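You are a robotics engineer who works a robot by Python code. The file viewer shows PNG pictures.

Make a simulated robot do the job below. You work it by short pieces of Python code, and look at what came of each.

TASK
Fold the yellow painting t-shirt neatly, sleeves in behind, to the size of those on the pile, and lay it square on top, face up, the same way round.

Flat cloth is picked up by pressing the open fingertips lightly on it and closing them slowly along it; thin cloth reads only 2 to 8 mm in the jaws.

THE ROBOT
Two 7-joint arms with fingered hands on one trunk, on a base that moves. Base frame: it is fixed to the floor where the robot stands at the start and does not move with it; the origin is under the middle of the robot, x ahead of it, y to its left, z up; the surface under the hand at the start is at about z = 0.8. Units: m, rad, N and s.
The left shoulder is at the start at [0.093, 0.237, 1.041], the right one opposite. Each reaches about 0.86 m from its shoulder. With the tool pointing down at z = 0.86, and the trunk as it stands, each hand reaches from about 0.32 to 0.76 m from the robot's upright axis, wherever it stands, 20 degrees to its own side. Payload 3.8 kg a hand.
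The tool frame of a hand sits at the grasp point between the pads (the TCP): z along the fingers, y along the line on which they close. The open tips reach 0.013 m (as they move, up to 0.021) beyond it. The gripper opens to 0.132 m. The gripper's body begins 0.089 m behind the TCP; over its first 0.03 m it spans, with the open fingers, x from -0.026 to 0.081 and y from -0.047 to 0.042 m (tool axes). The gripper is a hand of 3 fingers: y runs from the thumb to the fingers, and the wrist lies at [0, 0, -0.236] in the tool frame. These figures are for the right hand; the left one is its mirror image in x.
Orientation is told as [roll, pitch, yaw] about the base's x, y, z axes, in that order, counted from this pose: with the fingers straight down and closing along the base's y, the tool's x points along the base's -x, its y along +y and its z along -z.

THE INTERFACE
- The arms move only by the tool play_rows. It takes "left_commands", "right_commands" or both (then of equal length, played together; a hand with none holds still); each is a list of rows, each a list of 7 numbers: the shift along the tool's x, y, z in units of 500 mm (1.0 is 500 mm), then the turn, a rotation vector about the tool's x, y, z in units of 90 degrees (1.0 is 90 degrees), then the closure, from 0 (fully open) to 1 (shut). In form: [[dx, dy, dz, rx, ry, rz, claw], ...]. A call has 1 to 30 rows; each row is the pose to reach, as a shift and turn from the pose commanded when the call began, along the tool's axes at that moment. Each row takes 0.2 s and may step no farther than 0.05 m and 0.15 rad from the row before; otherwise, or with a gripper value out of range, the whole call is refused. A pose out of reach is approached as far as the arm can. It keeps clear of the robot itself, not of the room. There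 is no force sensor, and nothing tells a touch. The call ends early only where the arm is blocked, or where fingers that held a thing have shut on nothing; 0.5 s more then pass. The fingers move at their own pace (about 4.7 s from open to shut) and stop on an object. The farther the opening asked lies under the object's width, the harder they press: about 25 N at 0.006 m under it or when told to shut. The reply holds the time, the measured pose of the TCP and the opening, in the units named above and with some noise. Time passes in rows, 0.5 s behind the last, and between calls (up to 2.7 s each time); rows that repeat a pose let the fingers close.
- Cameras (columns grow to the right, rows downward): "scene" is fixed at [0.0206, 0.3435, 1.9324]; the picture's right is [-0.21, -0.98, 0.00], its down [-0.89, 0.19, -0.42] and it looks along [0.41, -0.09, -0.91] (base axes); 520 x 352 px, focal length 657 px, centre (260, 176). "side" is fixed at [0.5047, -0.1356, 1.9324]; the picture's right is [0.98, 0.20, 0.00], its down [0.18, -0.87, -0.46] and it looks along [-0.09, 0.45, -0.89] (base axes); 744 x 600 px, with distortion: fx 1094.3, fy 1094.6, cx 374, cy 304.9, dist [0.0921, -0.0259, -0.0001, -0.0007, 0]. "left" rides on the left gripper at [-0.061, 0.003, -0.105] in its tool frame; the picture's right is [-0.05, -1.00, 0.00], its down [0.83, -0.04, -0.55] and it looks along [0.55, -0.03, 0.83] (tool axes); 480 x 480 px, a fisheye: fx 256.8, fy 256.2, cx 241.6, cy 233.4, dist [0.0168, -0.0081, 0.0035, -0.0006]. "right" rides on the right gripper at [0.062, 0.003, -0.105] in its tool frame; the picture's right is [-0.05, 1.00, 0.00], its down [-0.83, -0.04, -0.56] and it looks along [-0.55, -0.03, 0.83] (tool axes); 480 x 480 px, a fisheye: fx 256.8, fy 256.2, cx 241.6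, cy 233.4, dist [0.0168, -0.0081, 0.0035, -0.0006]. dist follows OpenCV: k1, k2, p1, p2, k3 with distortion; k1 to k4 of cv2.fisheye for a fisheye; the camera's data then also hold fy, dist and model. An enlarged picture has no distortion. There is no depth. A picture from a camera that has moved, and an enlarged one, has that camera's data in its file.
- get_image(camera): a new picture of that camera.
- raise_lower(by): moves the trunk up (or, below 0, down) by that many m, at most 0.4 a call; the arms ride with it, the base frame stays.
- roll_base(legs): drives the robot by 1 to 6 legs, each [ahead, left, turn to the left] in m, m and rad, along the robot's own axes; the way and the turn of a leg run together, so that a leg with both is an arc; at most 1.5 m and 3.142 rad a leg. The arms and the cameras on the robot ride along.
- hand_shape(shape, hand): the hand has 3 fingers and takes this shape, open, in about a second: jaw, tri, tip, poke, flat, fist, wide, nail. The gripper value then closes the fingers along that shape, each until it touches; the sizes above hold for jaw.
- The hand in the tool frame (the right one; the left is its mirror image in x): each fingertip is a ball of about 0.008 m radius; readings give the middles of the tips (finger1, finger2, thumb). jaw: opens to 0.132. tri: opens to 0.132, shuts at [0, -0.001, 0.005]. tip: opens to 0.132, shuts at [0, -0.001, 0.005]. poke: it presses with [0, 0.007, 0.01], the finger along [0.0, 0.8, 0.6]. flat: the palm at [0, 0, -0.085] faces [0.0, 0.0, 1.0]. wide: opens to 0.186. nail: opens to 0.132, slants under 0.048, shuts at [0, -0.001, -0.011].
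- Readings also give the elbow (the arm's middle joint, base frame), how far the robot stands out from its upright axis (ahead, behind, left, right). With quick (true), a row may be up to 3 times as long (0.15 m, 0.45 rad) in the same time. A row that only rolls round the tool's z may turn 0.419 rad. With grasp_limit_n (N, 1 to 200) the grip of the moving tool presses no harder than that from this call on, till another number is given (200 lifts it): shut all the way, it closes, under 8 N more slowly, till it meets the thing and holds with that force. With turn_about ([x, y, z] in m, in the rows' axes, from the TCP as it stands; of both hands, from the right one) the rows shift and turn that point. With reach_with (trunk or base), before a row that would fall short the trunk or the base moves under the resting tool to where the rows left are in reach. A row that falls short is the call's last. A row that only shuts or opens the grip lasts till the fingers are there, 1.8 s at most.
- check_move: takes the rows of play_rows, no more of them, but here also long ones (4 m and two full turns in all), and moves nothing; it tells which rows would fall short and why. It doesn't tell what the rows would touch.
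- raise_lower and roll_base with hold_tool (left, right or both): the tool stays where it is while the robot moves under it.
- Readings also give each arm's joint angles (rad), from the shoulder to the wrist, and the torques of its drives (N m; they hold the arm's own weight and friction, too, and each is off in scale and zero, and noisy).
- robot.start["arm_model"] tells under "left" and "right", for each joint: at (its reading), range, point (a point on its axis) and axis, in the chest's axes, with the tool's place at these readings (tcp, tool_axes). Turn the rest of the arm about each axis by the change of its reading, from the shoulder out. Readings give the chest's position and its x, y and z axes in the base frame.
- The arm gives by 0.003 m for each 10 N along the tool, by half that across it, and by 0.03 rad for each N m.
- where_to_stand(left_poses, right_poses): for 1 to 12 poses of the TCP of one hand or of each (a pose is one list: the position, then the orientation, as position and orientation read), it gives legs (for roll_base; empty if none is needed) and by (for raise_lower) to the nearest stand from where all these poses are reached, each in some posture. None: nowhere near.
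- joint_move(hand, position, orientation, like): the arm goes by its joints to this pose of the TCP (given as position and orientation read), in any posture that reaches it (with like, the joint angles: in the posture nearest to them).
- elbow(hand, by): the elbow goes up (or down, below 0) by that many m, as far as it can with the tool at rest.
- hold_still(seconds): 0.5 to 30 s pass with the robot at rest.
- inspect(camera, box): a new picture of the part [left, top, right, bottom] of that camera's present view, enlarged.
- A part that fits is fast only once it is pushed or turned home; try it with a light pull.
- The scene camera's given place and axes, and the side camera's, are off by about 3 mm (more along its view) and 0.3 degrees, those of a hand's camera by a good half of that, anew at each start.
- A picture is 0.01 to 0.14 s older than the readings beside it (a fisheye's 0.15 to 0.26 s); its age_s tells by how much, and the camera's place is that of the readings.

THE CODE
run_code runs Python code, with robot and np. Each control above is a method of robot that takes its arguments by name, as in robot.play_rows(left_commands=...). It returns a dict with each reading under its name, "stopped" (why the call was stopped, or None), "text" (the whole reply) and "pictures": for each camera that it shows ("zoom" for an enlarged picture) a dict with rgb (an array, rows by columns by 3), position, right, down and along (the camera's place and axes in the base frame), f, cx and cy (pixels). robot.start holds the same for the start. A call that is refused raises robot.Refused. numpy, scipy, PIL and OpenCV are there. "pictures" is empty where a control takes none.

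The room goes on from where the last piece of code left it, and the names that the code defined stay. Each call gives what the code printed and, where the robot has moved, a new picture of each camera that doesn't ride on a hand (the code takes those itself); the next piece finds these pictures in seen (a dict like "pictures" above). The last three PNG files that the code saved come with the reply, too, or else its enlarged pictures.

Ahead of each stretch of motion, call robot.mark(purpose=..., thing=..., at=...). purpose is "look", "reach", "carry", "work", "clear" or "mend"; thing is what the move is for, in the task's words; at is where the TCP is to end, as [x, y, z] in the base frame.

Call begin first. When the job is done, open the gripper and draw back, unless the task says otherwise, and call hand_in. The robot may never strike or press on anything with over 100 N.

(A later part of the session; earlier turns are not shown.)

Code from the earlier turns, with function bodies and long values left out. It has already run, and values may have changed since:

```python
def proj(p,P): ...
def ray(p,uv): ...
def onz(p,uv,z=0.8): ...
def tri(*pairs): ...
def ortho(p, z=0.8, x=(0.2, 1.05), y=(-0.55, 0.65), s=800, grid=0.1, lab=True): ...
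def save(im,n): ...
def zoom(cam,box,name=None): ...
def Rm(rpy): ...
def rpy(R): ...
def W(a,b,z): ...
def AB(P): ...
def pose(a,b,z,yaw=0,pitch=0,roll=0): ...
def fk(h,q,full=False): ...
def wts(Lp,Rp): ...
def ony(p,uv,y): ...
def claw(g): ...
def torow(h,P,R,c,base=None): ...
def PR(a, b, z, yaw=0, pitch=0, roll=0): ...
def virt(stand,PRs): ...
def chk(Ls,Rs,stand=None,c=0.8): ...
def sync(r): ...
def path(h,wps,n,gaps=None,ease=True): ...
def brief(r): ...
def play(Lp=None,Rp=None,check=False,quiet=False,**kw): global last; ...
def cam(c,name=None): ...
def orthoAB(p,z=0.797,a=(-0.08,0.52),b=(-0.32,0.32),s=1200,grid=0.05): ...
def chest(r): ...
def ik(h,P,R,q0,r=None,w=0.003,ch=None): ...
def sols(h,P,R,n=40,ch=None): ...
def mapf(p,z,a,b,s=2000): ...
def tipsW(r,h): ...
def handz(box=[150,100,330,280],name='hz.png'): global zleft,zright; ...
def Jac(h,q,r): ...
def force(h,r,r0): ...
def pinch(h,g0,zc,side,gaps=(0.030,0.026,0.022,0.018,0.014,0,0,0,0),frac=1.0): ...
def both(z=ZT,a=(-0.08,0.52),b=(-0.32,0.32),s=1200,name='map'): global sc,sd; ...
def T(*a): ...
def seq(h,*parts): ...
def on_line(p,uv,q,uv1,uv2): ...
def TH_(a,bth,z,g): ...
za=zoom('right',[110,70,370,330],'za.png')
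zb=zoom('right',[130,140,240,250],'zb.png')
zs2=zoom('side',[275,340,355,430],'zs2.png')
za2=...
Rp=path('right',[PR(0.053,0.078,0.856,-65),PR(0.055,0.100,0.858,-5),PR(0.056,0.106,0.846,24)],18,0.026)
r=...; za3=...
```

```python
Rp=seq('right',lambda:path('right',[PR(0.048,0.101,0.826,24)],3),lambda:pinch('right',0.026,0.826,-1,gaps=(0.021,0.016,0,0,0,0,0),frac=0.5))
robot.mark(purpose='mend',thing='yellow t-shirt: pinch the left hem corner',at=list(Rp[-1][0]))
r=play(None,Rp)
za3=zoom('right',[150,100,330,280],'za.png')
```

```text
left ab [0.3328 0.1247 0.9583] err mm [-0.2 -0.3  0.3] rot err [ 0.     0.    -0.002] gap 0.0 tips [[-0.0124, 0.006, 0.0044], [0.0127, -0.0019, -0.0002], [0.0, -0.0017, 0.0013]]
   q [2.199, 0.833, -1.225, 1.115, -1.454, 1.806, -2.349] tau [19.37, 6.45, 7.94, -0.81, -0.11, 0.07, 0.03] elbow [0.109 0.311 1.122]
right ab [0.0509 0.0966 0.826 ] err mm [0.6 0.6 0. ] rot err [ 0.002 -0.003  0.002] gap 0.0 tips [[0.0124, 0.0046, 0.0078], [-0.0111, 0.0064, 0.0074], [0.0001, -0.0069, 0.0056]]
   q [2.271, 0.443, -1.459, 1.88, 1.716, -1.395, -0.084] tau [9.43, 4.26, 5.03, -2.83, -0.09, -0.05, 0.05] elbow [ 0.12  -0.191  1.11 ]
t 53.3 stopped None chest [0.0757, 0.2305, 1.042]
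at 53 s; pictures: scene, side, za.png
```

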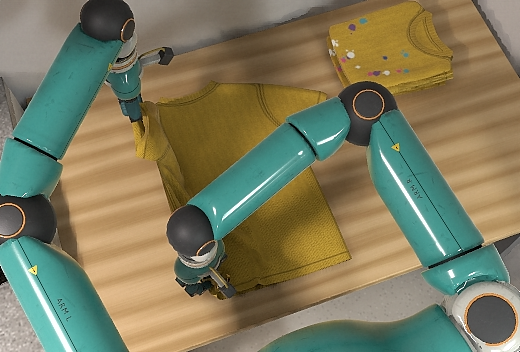

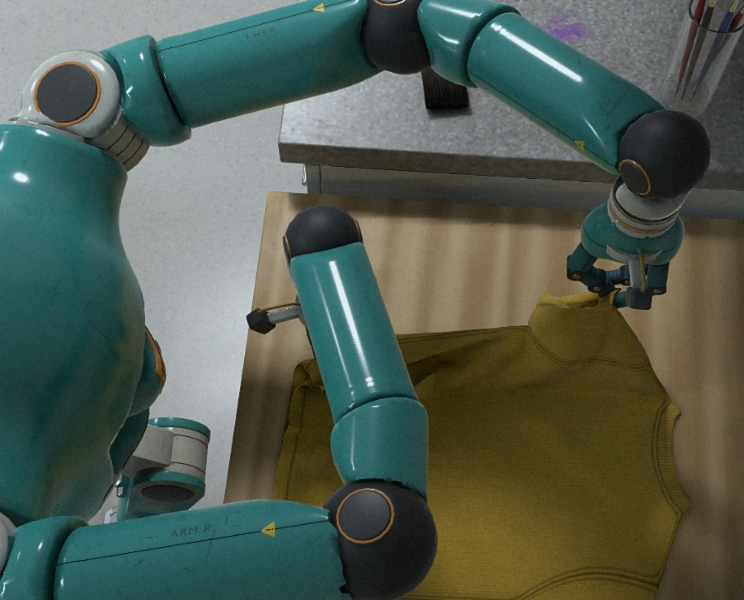

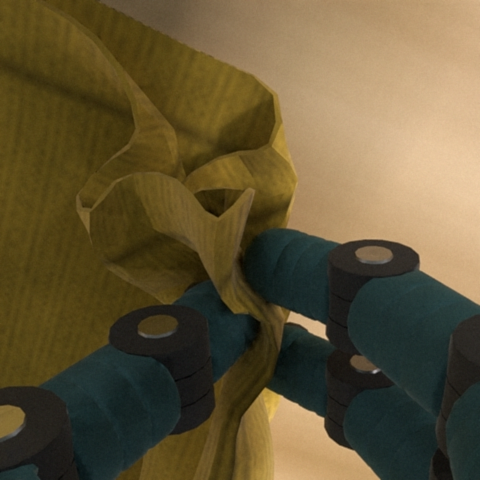

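```python
Lp=path('left',[PR(0.333,0.175,0.945,-90),PR(0.333,0.215,0.915,-90)],10)
Rp=path('right',[PR(0.042,0.122,0.845,12),PR(0.033,0.163,0.845,0)],10)
robot.mark(purpose='mend',thing='yellow t-shirt: draw the left side smooth',at=list(Rp[-1][0]))
r=play(Lp,Rp)
handz([60,60,400,400])
both()
```

```text
left ab [0.3326 0.2145 0.9149] err mm [-0.4 -0.5 -0.1] rot err [ 0.002 -0.003 -0.002] gap 0.0 tips [[-0.0124, 0.006, 0.0044], [0.0127, -0.0019, -0.0002], [0.0, -0.0017, 0.0013]]
   q [2.065, 1.035, -1.22, 1.251, -1.478, 1.735, -2.45] tau [18.39, 7.32, 8.68, -0.55, -0.16, 0.05, 0.09] elbow [0.087 0.379 1.099]
right ab [0.0333 0.1638 0.8448] err mm [ 0.3  0.8 -0.2] rot err [ 0.    -0.002  0.004] gap 0.0 tips [[0.012, 0.005, 0.0056], [-0.0129, 0.0054, 0.0063], [-0.0005, -0.0055, 0.0045]]
   q [2.356, 0.248, -1.44, 1.663, 1.785, -1.407, 0.323] tau [9.29, 6.47, 5.14, -2.96, -0.14, 0.11, 0.06] elbow [ 0.099 -0.125  1.124]
t 55.9 stopped None chest [0.0751, 0.2305, 1.0434]
at 56 s; pictures: scene, side, hz.png, map_scene.png, map_side.png
```

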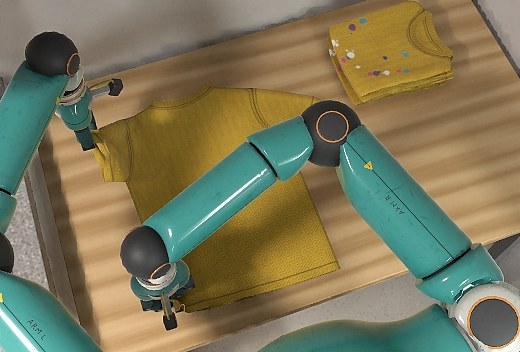

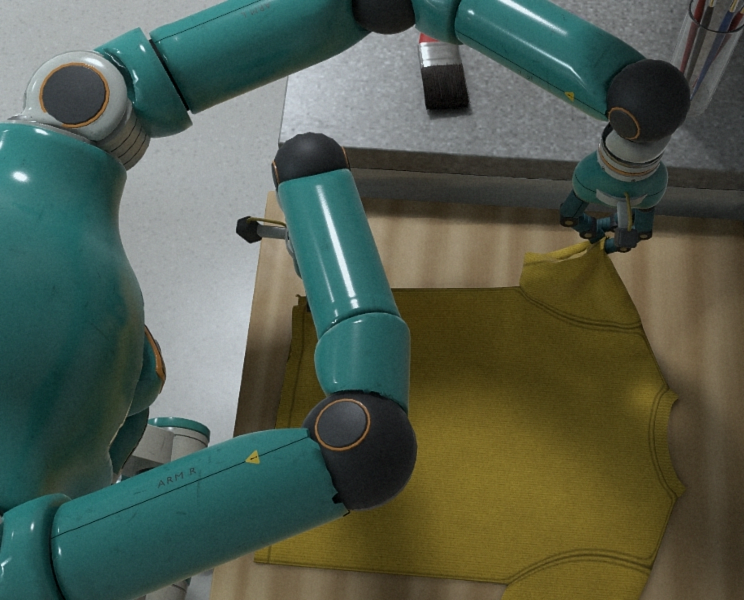

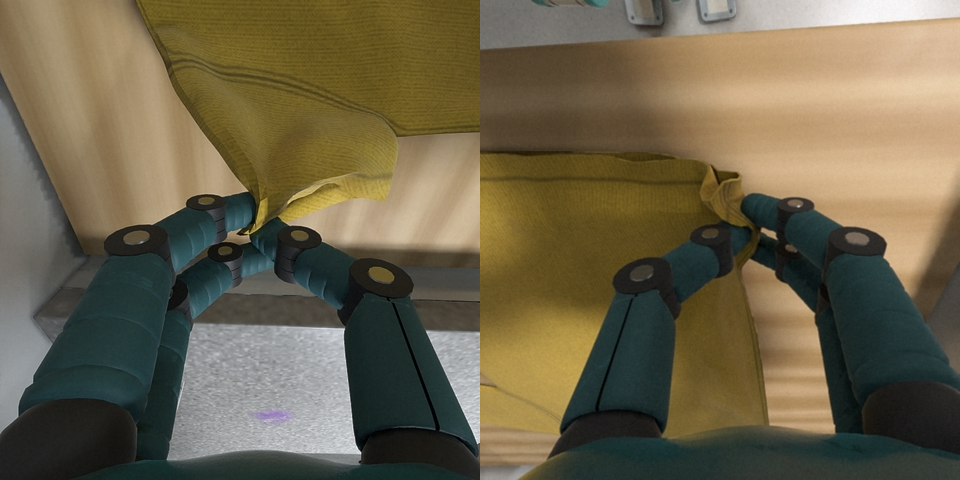

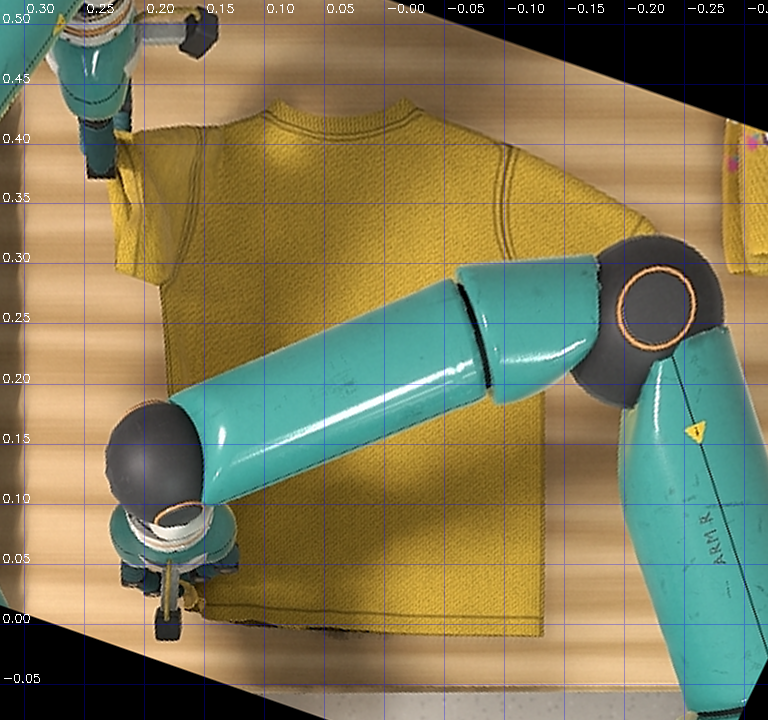

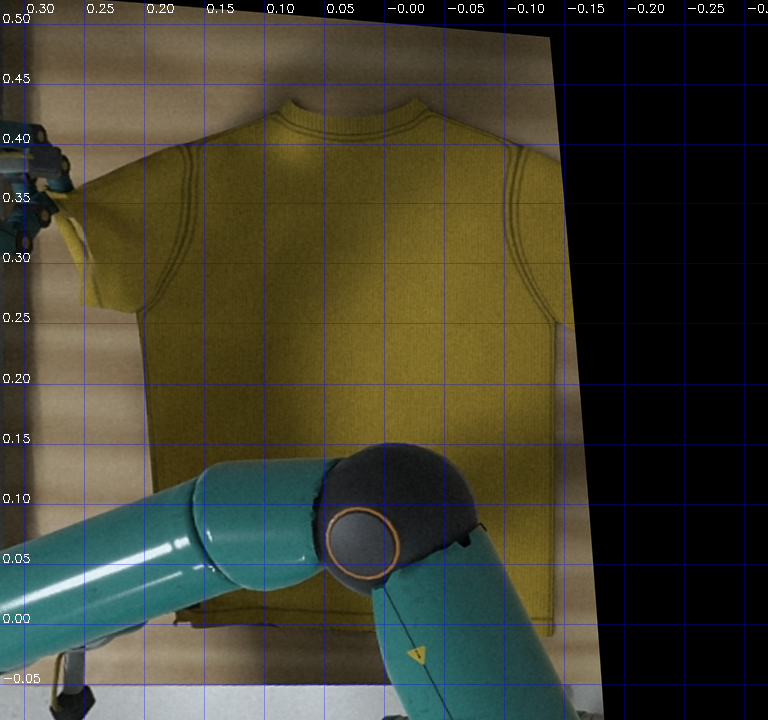

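```python
Lp=path('left',[PR(0.330,0.165,0.935,-90,-3,4),PR(0.327,0.112,0.940,-90,-8,12),PR(0.325,0.052,0.920,-90,-14,22),PR(0.325,0.008,0.878,-90,-19,31),PR(0.325,-0.008,0.843,-90,-22,36)],16)
Rp=path('right',[PR(0.030,0.142,0.860,0,0,4),PR(0.027,0.116,0.866,0,0,11),PR(0.025,0.090,0.860,0,0,19),PR(0.024,0.070,0.847,0,0,26),PR(0.024,0.059,0.834,0,0,30)],16)
r=play(Lp,Rp,check=True)
if 'every row' in r['text']:
    robot.mark(purpose='work',thing='yellow t-shirt: fold left side and sleeve in',at=list(Lp[-1][0]))
    r=play(Lp,Rp)
    handz([80,40,400,360])
    both()
```

```text
every row is in reach

left ab [ 0.3246 -0.0085  0.8434] err mm [-0.4 -0.5  0.4] rot err [-0.    -0.002 -0.004] gap 0.0 tips [[-0.0115, 0.0066, 0.0049], [0.0127, -0.0019, -0.0002], [0.0, -0.0017, 0.0013]]
   q [2.248, 0.251, -1.656, 1.045, -1.861, 1.766, -2.033] tau [19.17, 9.05, 6.64, -1.63, -0.6, 0.35, 0.09] elbow [0.11  0.127 1.083]
right ab [0.0248 0.0592 0.8344] err mm [0.8 0.2 0.4] rot err [-0.001 -0.002 -0.   ] gap 0.0 tips [[0.012, 0.005, 0.0056], [-0.0129, 0.0054, 0.0063], [-0.0006, -0.0061, 0.0049]]
   q [2.049, 0.88, -1.408, 2.389, 1.337, -0.967, 0.476] tau [8.07, 3.02, 4.36, -1.83, -0.21, 0.36, 0.04] elbow [ 0.109 -0.343  1.077]
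t 60.0 stopped None chest [0.0751, 0.2305, 1.0433]
at 60 s; pictures: scene, side, hz.png, map_scene.png, map_side.png
```

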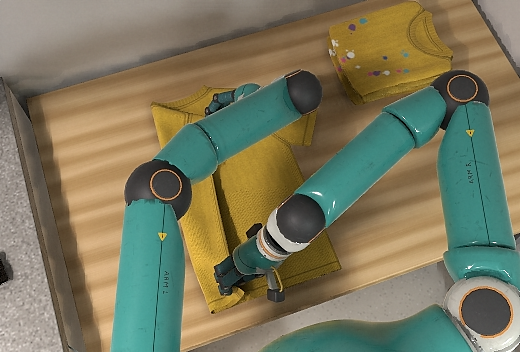

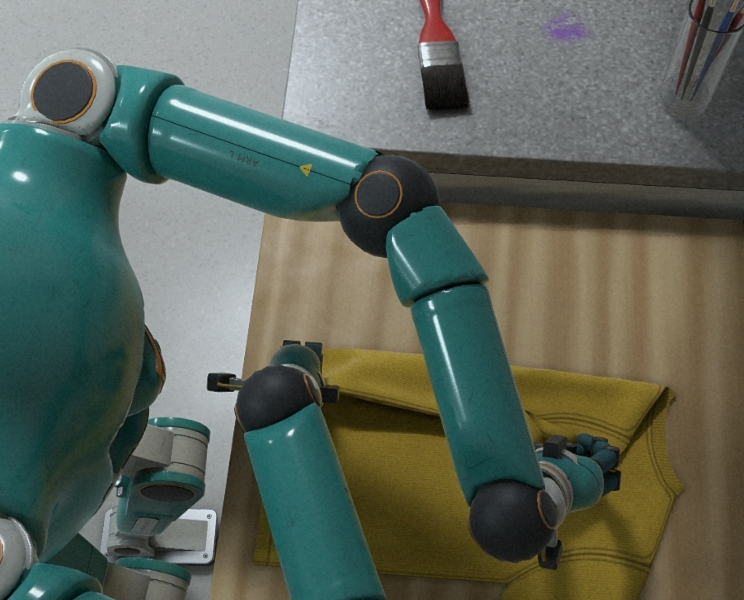

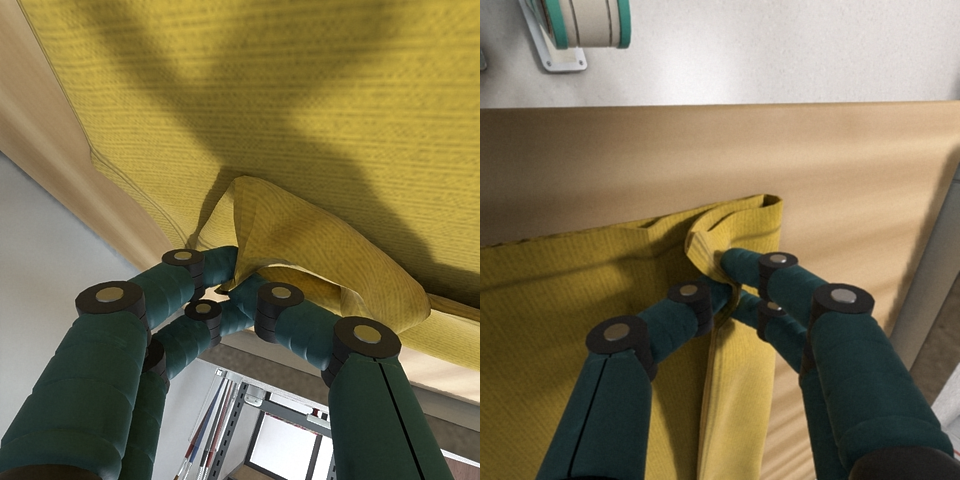

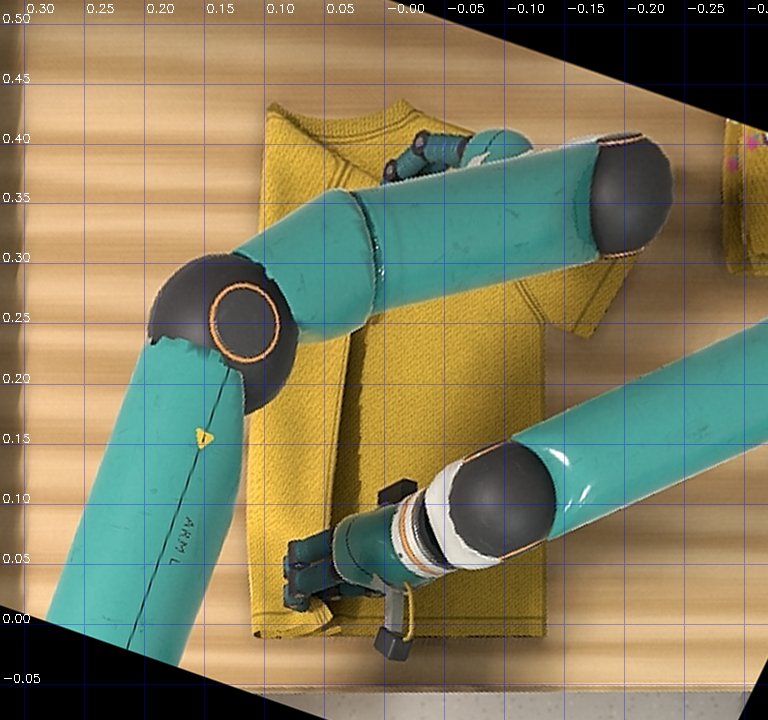

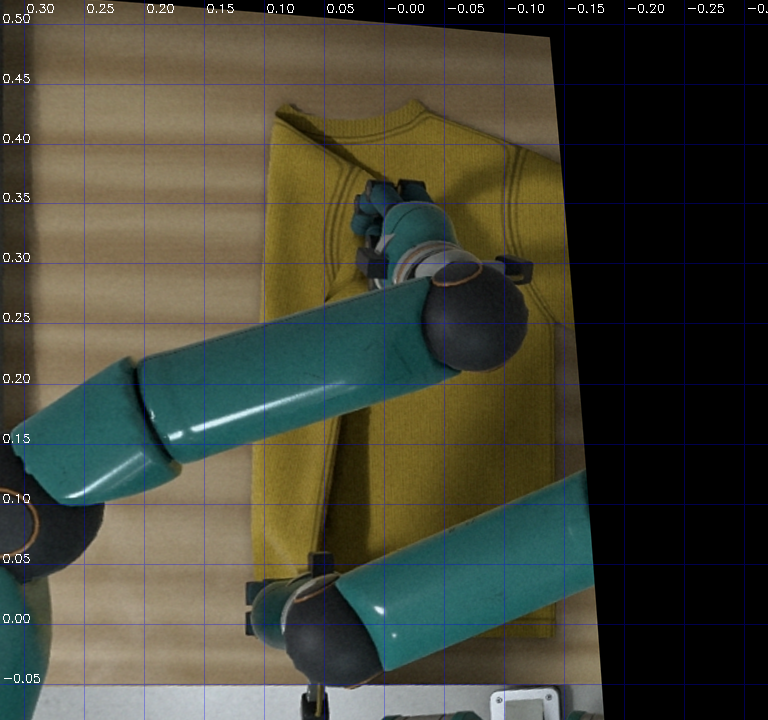

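```python
Lp=path('left',[PR(0.324,0.012,0.846,-90,-22,38),PR(0.323,0.026,0.840,-90,-22,40)],5)
Rp=path('right',[PR(0.024,0.067,0.831,0,0,30)],5)
r=play(Lp,Rp,check=True)
if 'every row' in r['text']:
    robot.mark(purpose='work',thing='yellow t-shirt: fold left side and sleeve in',at=list(Lp[-1][0]))
    r=play(Lp,Rp)
    handz([80,40,400,360])
    both()
```

```text
every row is in reach

left ab [0.3229 0.026  0.8404] err mm [-0.1  0.   0.4] rot err [ 0.    -0.004 -0.002] gap 0.0 tips [[-0.0119, 0.0064, 0.0048], [0.0127, -0.0019, -0.0002], [0.0, -0.0017, 0.0013]]
   q [2.241, 0.319, -1.698, 1.152, -1.874, 1.796, -2.012] tau [19.45, 7.39, 7.09, -1.85, -0.55, 0.45, 0.07] elbow [0.116 0.149 1.085]
right ab [0.0248 0.0669 0.831 ] err mm [ 0.8 -0.1  0. ] rot err [-0.001 -0.002  0.002] gap 0.0 tips [[0.012, 0.005, 0.0056], [-0.0129, 0.0054, 0.0063], [-0.0006, -0.0061, 0.0049]]
   q [2.047, 0.848, -1.412, 2.368, 1.323, -0.972, 0.489] tau [8.55, 2.97, 4.6, -1.39, -0.32, 0.43, 0.07] elbow [ 0.112 -0.334  1.074]
t 61.7 stopped None chest [0.0751, 0.2304, 1.0433]
at 62 s; pictures: scene, side, hz.png, map_scene.png, map_side.png
```

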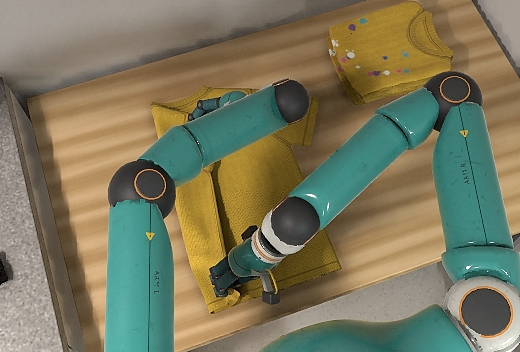

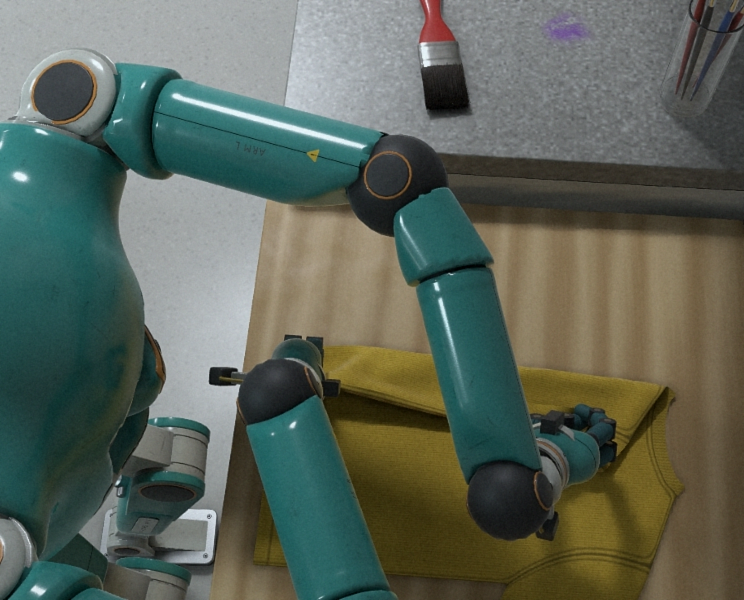

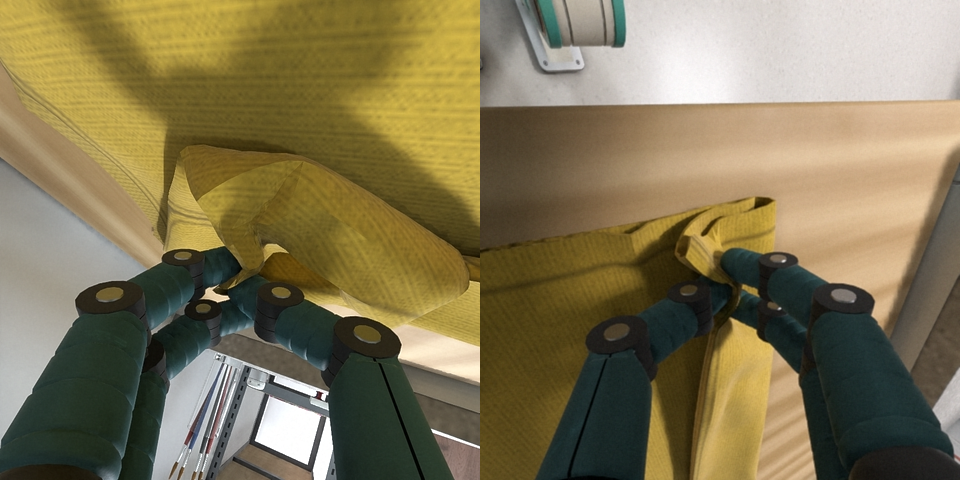

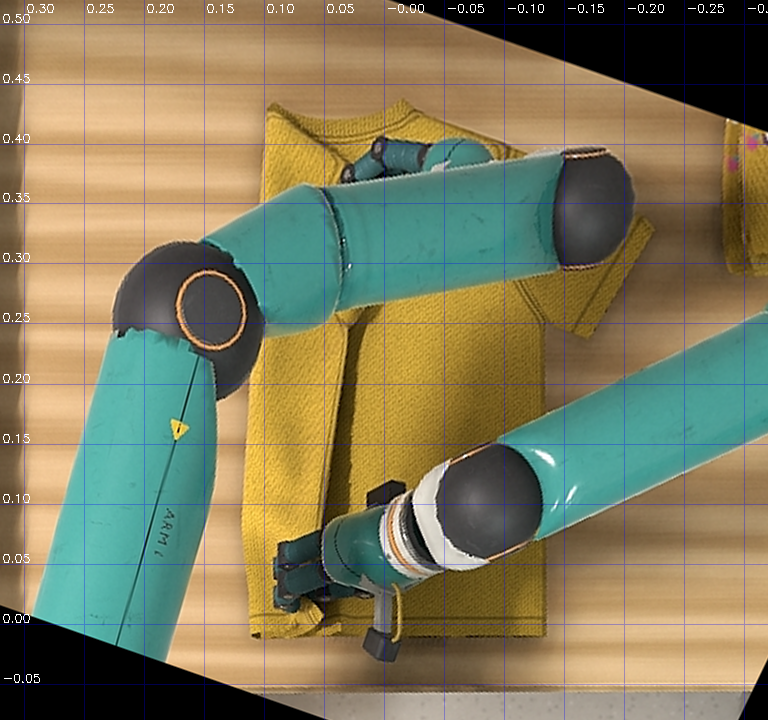

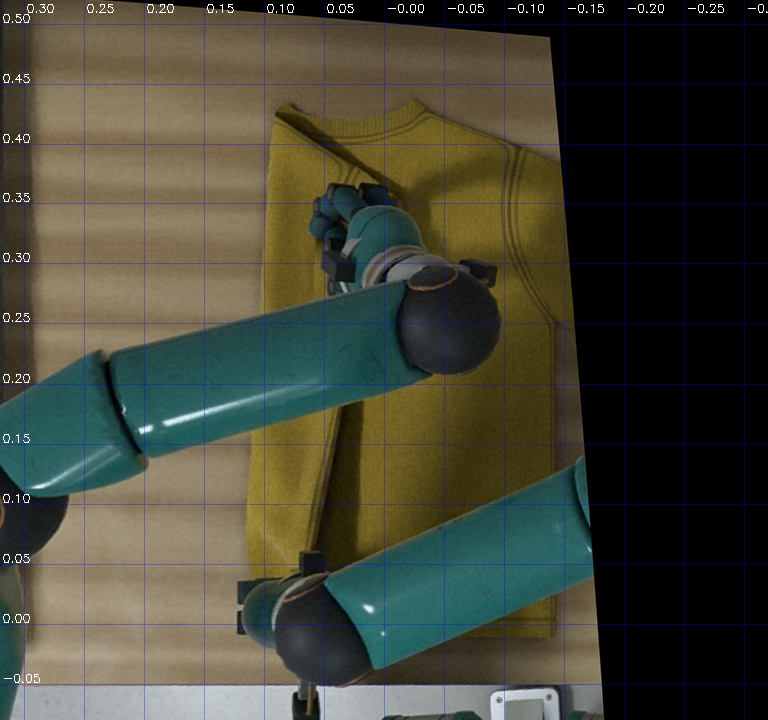

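```python
Lp=path('left',[PR(0.324,0.055,0.890,-90,-18,32),PR(0.325,0.11,0.925,-90,-14,26),PR(0.325,0.150,0.915,-90,-12,24)],10)
r=play(Lp,None,check=True)
if 'every row' in r['text']:
    robot.mark(purpose='mend',thing='yellow t-shirt: reset the left fold at the shoulder',at=list(Lp[-1][0]))
    r=play(Lp,None)
    handz([80,40,400,360])
    both()
```

```text
every row is in reach

left ab [0.3251 0.1501 0.9159] err mm [0.1 0.1 0.9] rot err [-0.002  0.    -0.001] gap 0.0 tips [[-0.0118, 0.0057, 0.0047], [0.0127, -0.0019, -0.0002], [0.0, -0.0017, 0.0013]]
   q [2.314, 0.827, -1.59, 1.428, -1.637, 1.728, -2.142] tau [18.41, 5.3, 8.62, -1.65, -0.54, 0.2, 0.0] elbow [0.105 0.301 1.146]
right ab [0.0248 0.067  0.831 ] err mm [ 0.8 -0.   0. ] rot err [-0.001 -0.002  0.002] gap 0.0 tips [[0.012, 0.005, 0.0056], [-0.0129, 0.0054, 0.0063], [-0.0003, -0.0044, 0.0056]]
   q [2.049, 0.848, -1.41, 2.37, 1.325, -0.972, 0.489] tau [8.4, 2.52, 4.43, -1.35, -0.17, 0.4, 0.03] elbow [ 0.113 -0.334  1.074]
t 64.1 stopped None chest [0.0754, 0.2307, 1.0424]
at 64 s; pictures: scene, side, hz.png, map_scene.png, map_side.png
```

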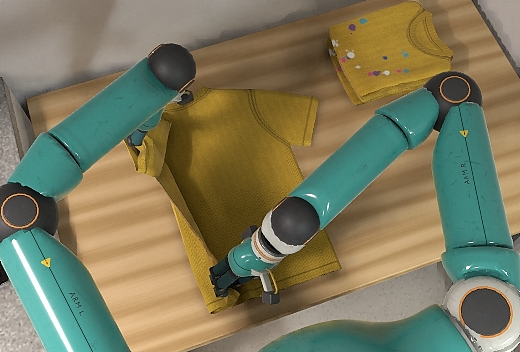

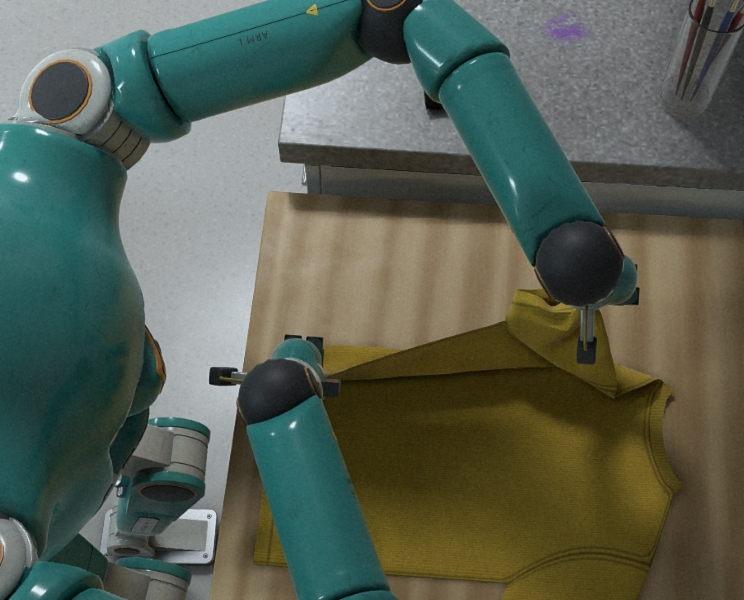

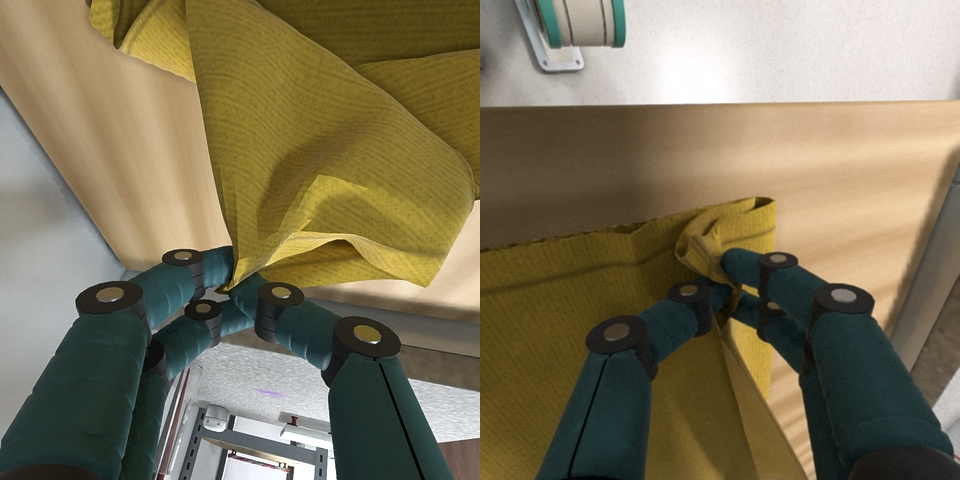

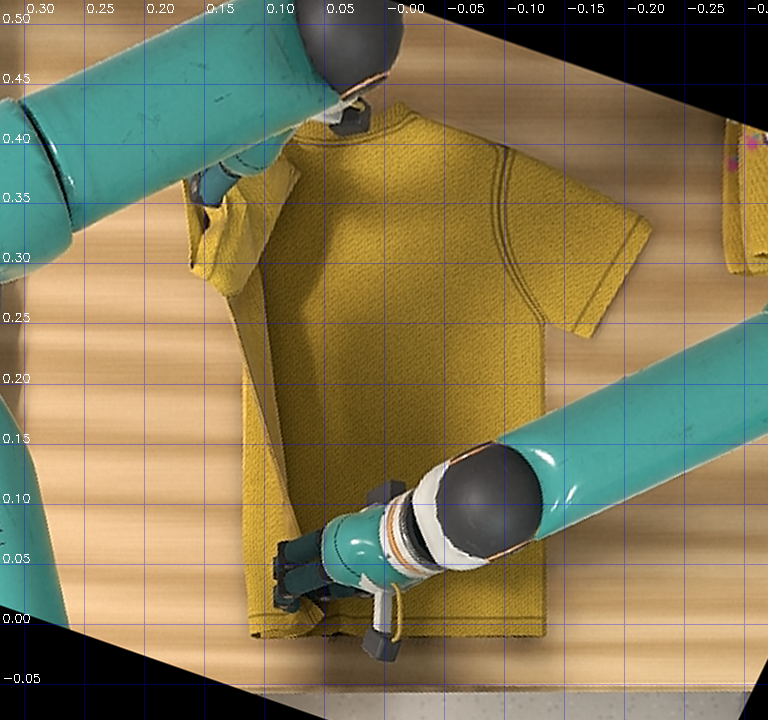

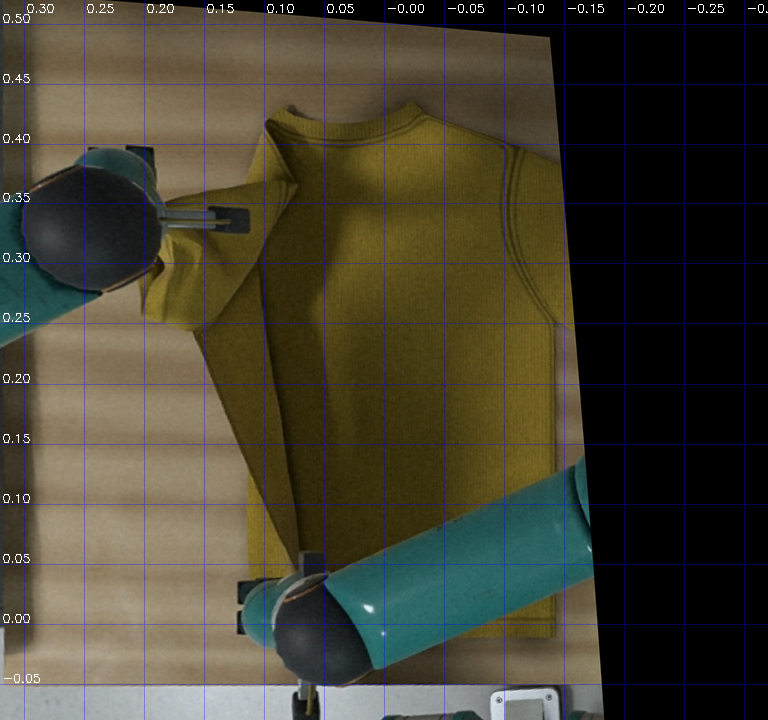

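```python
Lp=path('left',[PR(0.326,0.172,0.935,-90,-8,14),PR(0.327,0.190,0.935,-90,-6,8)],6)
Rp=path('right',[PR(0.026,0.095,0.855,0,0,20),PR(0.027,0.128,0.860,0,0,10)],6)
robot.mark(purpose='mend',thing='yellow t-shirt: reset the left fold at the shoulder',at=list(Lp[-1][0]))
r=play(Lp,Rp)
handz([80,20,400,340])
both()
```

```text
left ab [0.3271 0.1898 0.9358] err mm [ 0.1 -0.2  0.8] rot err [ 0.002 -0.003 -0.004] gap 0.0 tips [[-0.0118, 0.0062, 0.0042], [0.0127, -0.0019, -0.0002], [0.0, -0.0017, 0.0013]]
   q [2.257, 1.021, -1.468, 1.381, -1.468, 1.656, -2.313] tau [18.62, 4.87, 8.73, -1.57, -0.34, 0.16, 0.02] elbow [0.085 0.361 1.145]
right ab [0.0274 0.1278 0.8591] err mm [ 0.4 -0.2 -0.9] rot err [-0.001 -0.     0.002] gap 0.0 tips [[0.012, 0.005, 0.0056], [-0.0129, 0.0054, 0.0063], [-0.0003, -0.0044, 0.0056]]
   q [2.309, 0.471, -1.407, 1.958, 1.7, -1.262, 0.415] tau [8.73, 5.32, 5.31, -2.78, -0.23, 0.22, 0.12] elbow [ 0.116 -0.197  1.13 ]
t 65.8 stopped None chest [0.0751, 0.2304, 1.0445]
at 66 s; pictures: scene, side, hz.png, map_scene.png, map_side.png
```

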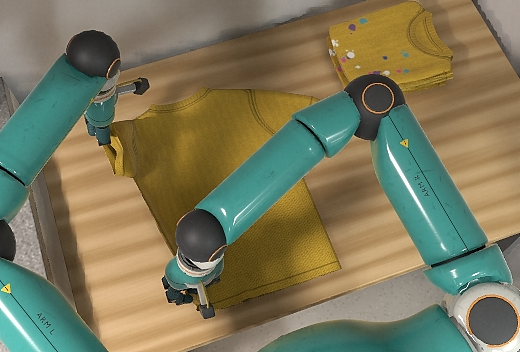

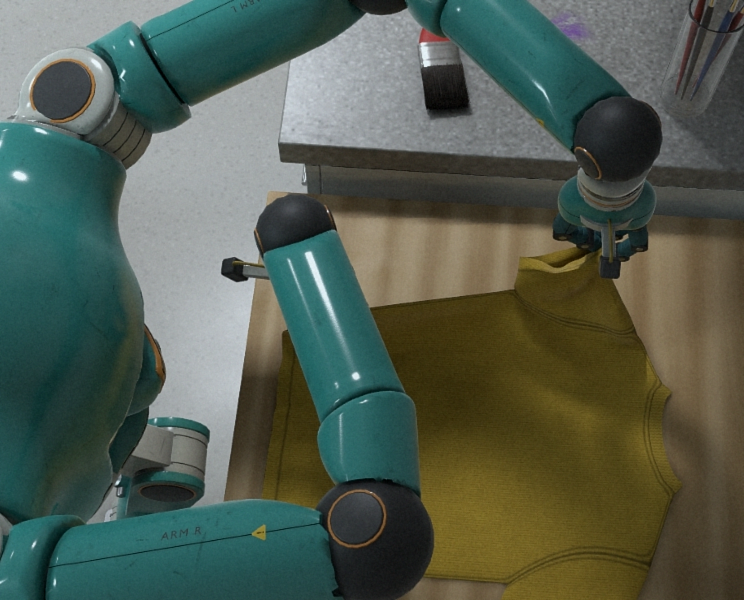

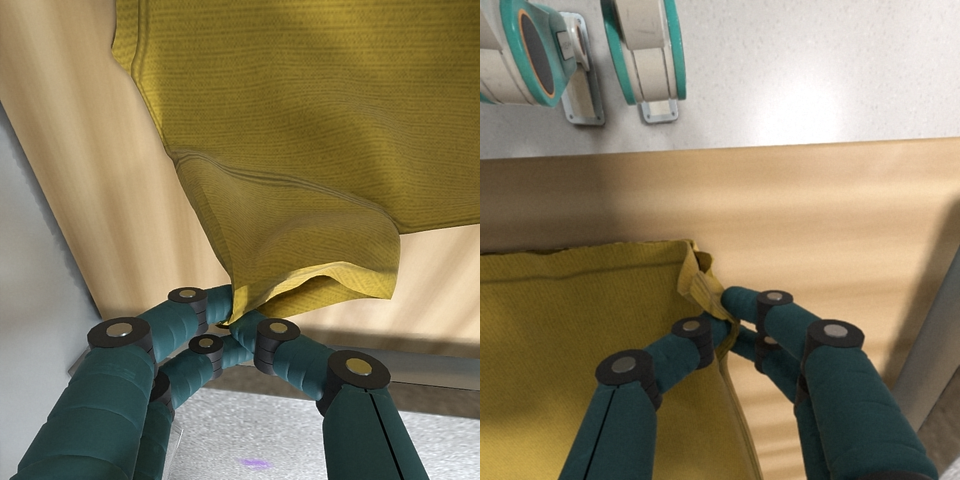

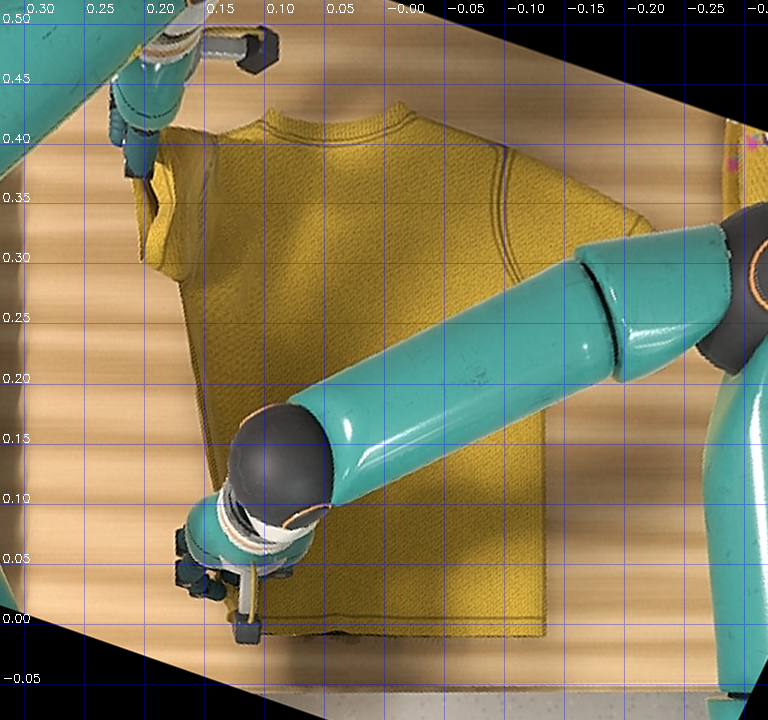

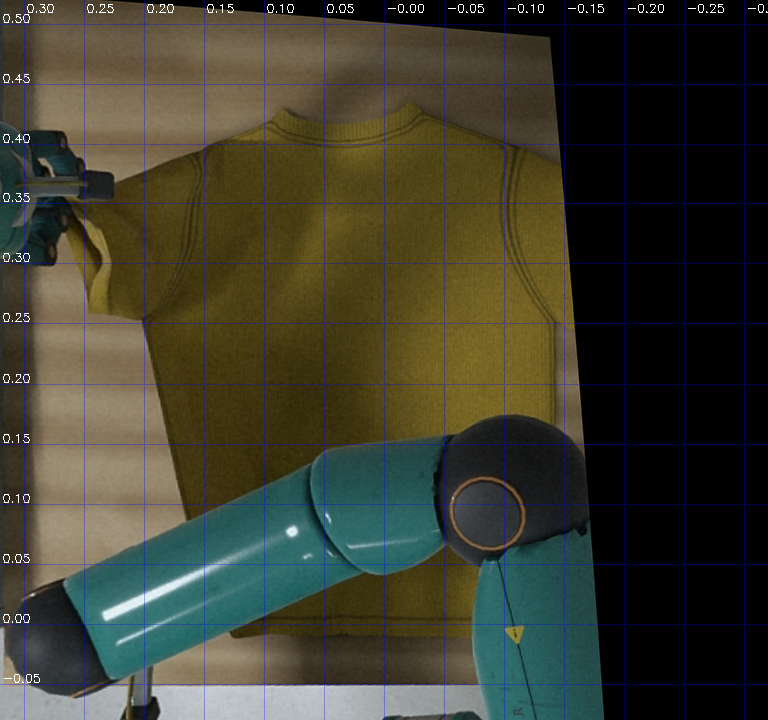

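```python
Lp=path('left',[PR(0.326,0.150,0.937,-90,-9,14),PR(0.325,0.112,0.927,-90,-13,21),PR(0.324,0.050,0.868,-90,-18,31)],10)
Rp=path('right',[PR(0.026,0.110,0.859,0,0,16),PR(0.024,0.085,0.846,0,0,24)],10)
robot.mark(purpose='work',thing='yellow t-shirt: fold left side and sleeve in',at=list(Lp[-1][0]))
r=play(Lp,Rp)
handz([80,20,400,340])
both()
```

```text
left ab [0.3241 0.049  0.8683] err mm [ 0.1 -1.   0.3] rot err [-0.004 -0.006 -0.003] gap 0.0 tips [[-0.0117, 0.0065, 0.0052], [0.0127, -0.0019, -0.0002], [0.0, -0.0017, 0.0013]]
   q [2.285, 0.489, -1.651, 1.265, -1.754, 1.73, -2.007] tau [19.21, 8.41, 7.49, -1.46, -0.56, 0.25, -0.05] elbow [0.12  0.197 1.117]
right ab [0.0238 0.0847 0.846 ] err mm [-0.2 -0.3 -0. ] rot err [ 0.    -0.002  0.005] gap 0.0 tips [[0.012, 0.005, 0.0056], [-0.0129, 0.0054, 0.0063], [-0.0003, -0.0044, 0.0056]]
   q [2.145, 0.735, -1.396, 2.271, 1.459, -1.066, 0.487] tau [8.45, 3.85, 4.69, -2.1, -0.36, 0.36, 0.1] elbow [ 0.12  -0.292  1.097]
t 68.6 stopped None chest [0.075, 0.2304, 1.0445]
at 69 s; pictures: scene, side, hz.png, map_scene.png, map_side.png
```

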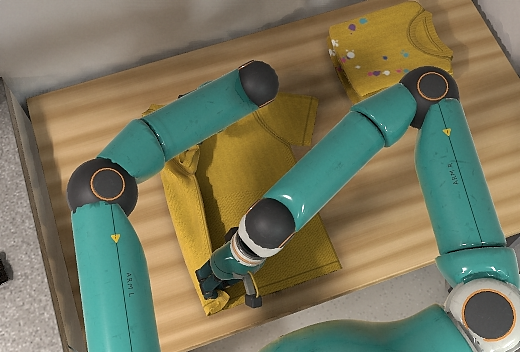

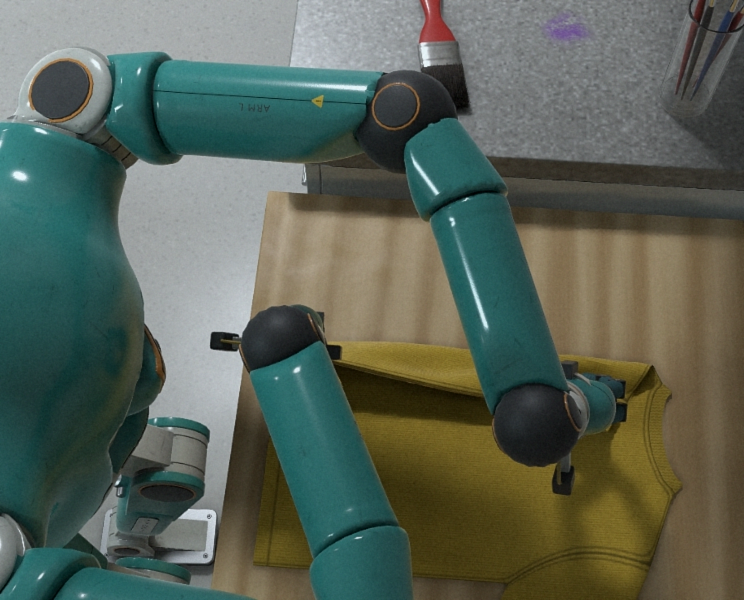

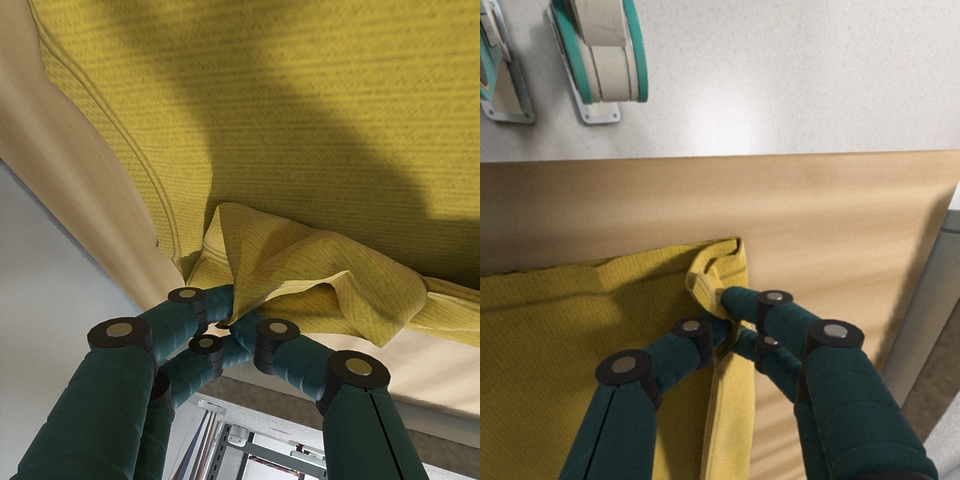

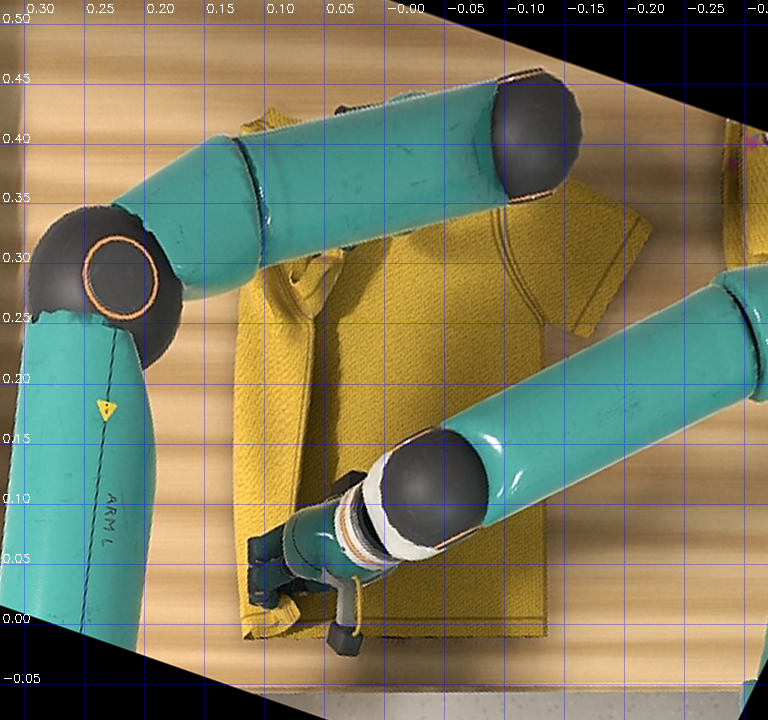

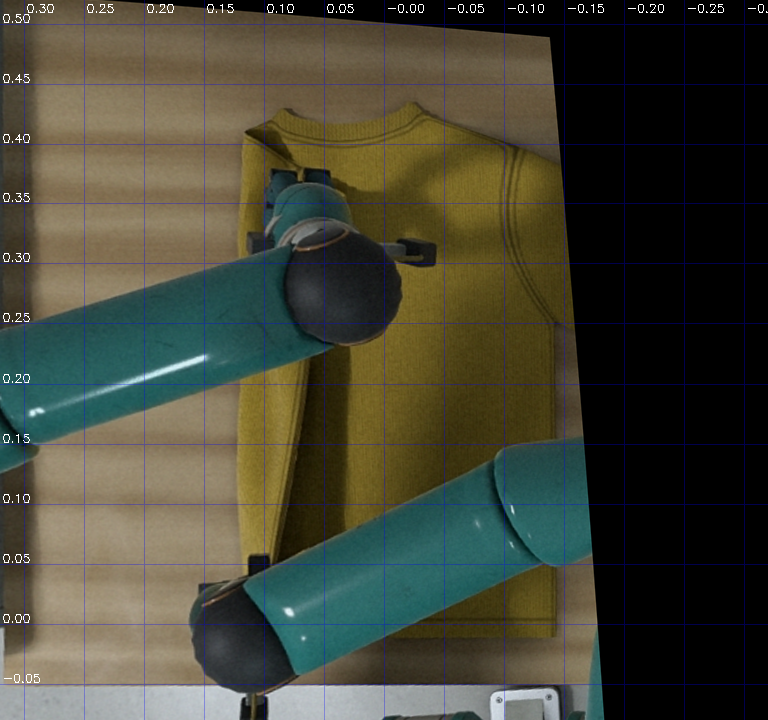

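```python
Lp=path('left',[PR(0.323,0.026,0.846,-90,-20,36),PR(0.322,0.006,0.830,-90,-22,40)],6)
Rp=path('right',[PR(0.024,0.073,0.837,0,0,29),PR(0.024,0.063,0.831,0,0,32)],6)
r=play(Lp,Rp,check=True)
if 'every row' in r['text']:
    robot.mark(purpose='work',thing='yellow t-shirt: fold left side and sleeve in',at=list(Lp[-1][0]))
    r=play(Lp,Rp)
    handz([80,20,400,340])
    both()
```

```text
every row is in reach

left ab [0.3212 0.0053 0.8307] err mm [-0.8 -0.7  0.7] rot err [ 0.003 -0.005 -0.001] gap 0.0 tips [[-0.0122, 0.0073, 0.005], [0.0127, -0.0019, -0.0002], [0.0, -0.0017, 0.0013]]
   q [2.253, 0.237, -1.745, 1.061, -1.834, 1.763, -2.016] tau [19.63, 8.99, 6.32, -1.63, -0.6, 0.37, 0.1] elbow [0.108 0.124 1.081]
right ab [0.0246 0.0631 0.8314] err mm [0.6 0.1 0.4] rot err [0.003 0.002 0.002] gap 0.0 tips [[0.012, 0.005, 0.0056], [-0.0129, 0.0054, 0.0063], [-0.0003, -0.0044, 0.0056]]
   q [2.023, 0.885, -1.415, 2.393, 1.293, -0.929, 0.483] tau [8.22, 2.68, 4.47, -1.42, -0.24, 0.35, 0.07] elbow [ 0.109 -0.347  1.07 ]
t 70.3 stopped None chest [0.075, 0.2302, 1.0437]
at 70 s; pictures: scene, side, hz.png, map_scene.png, map_side.png
```

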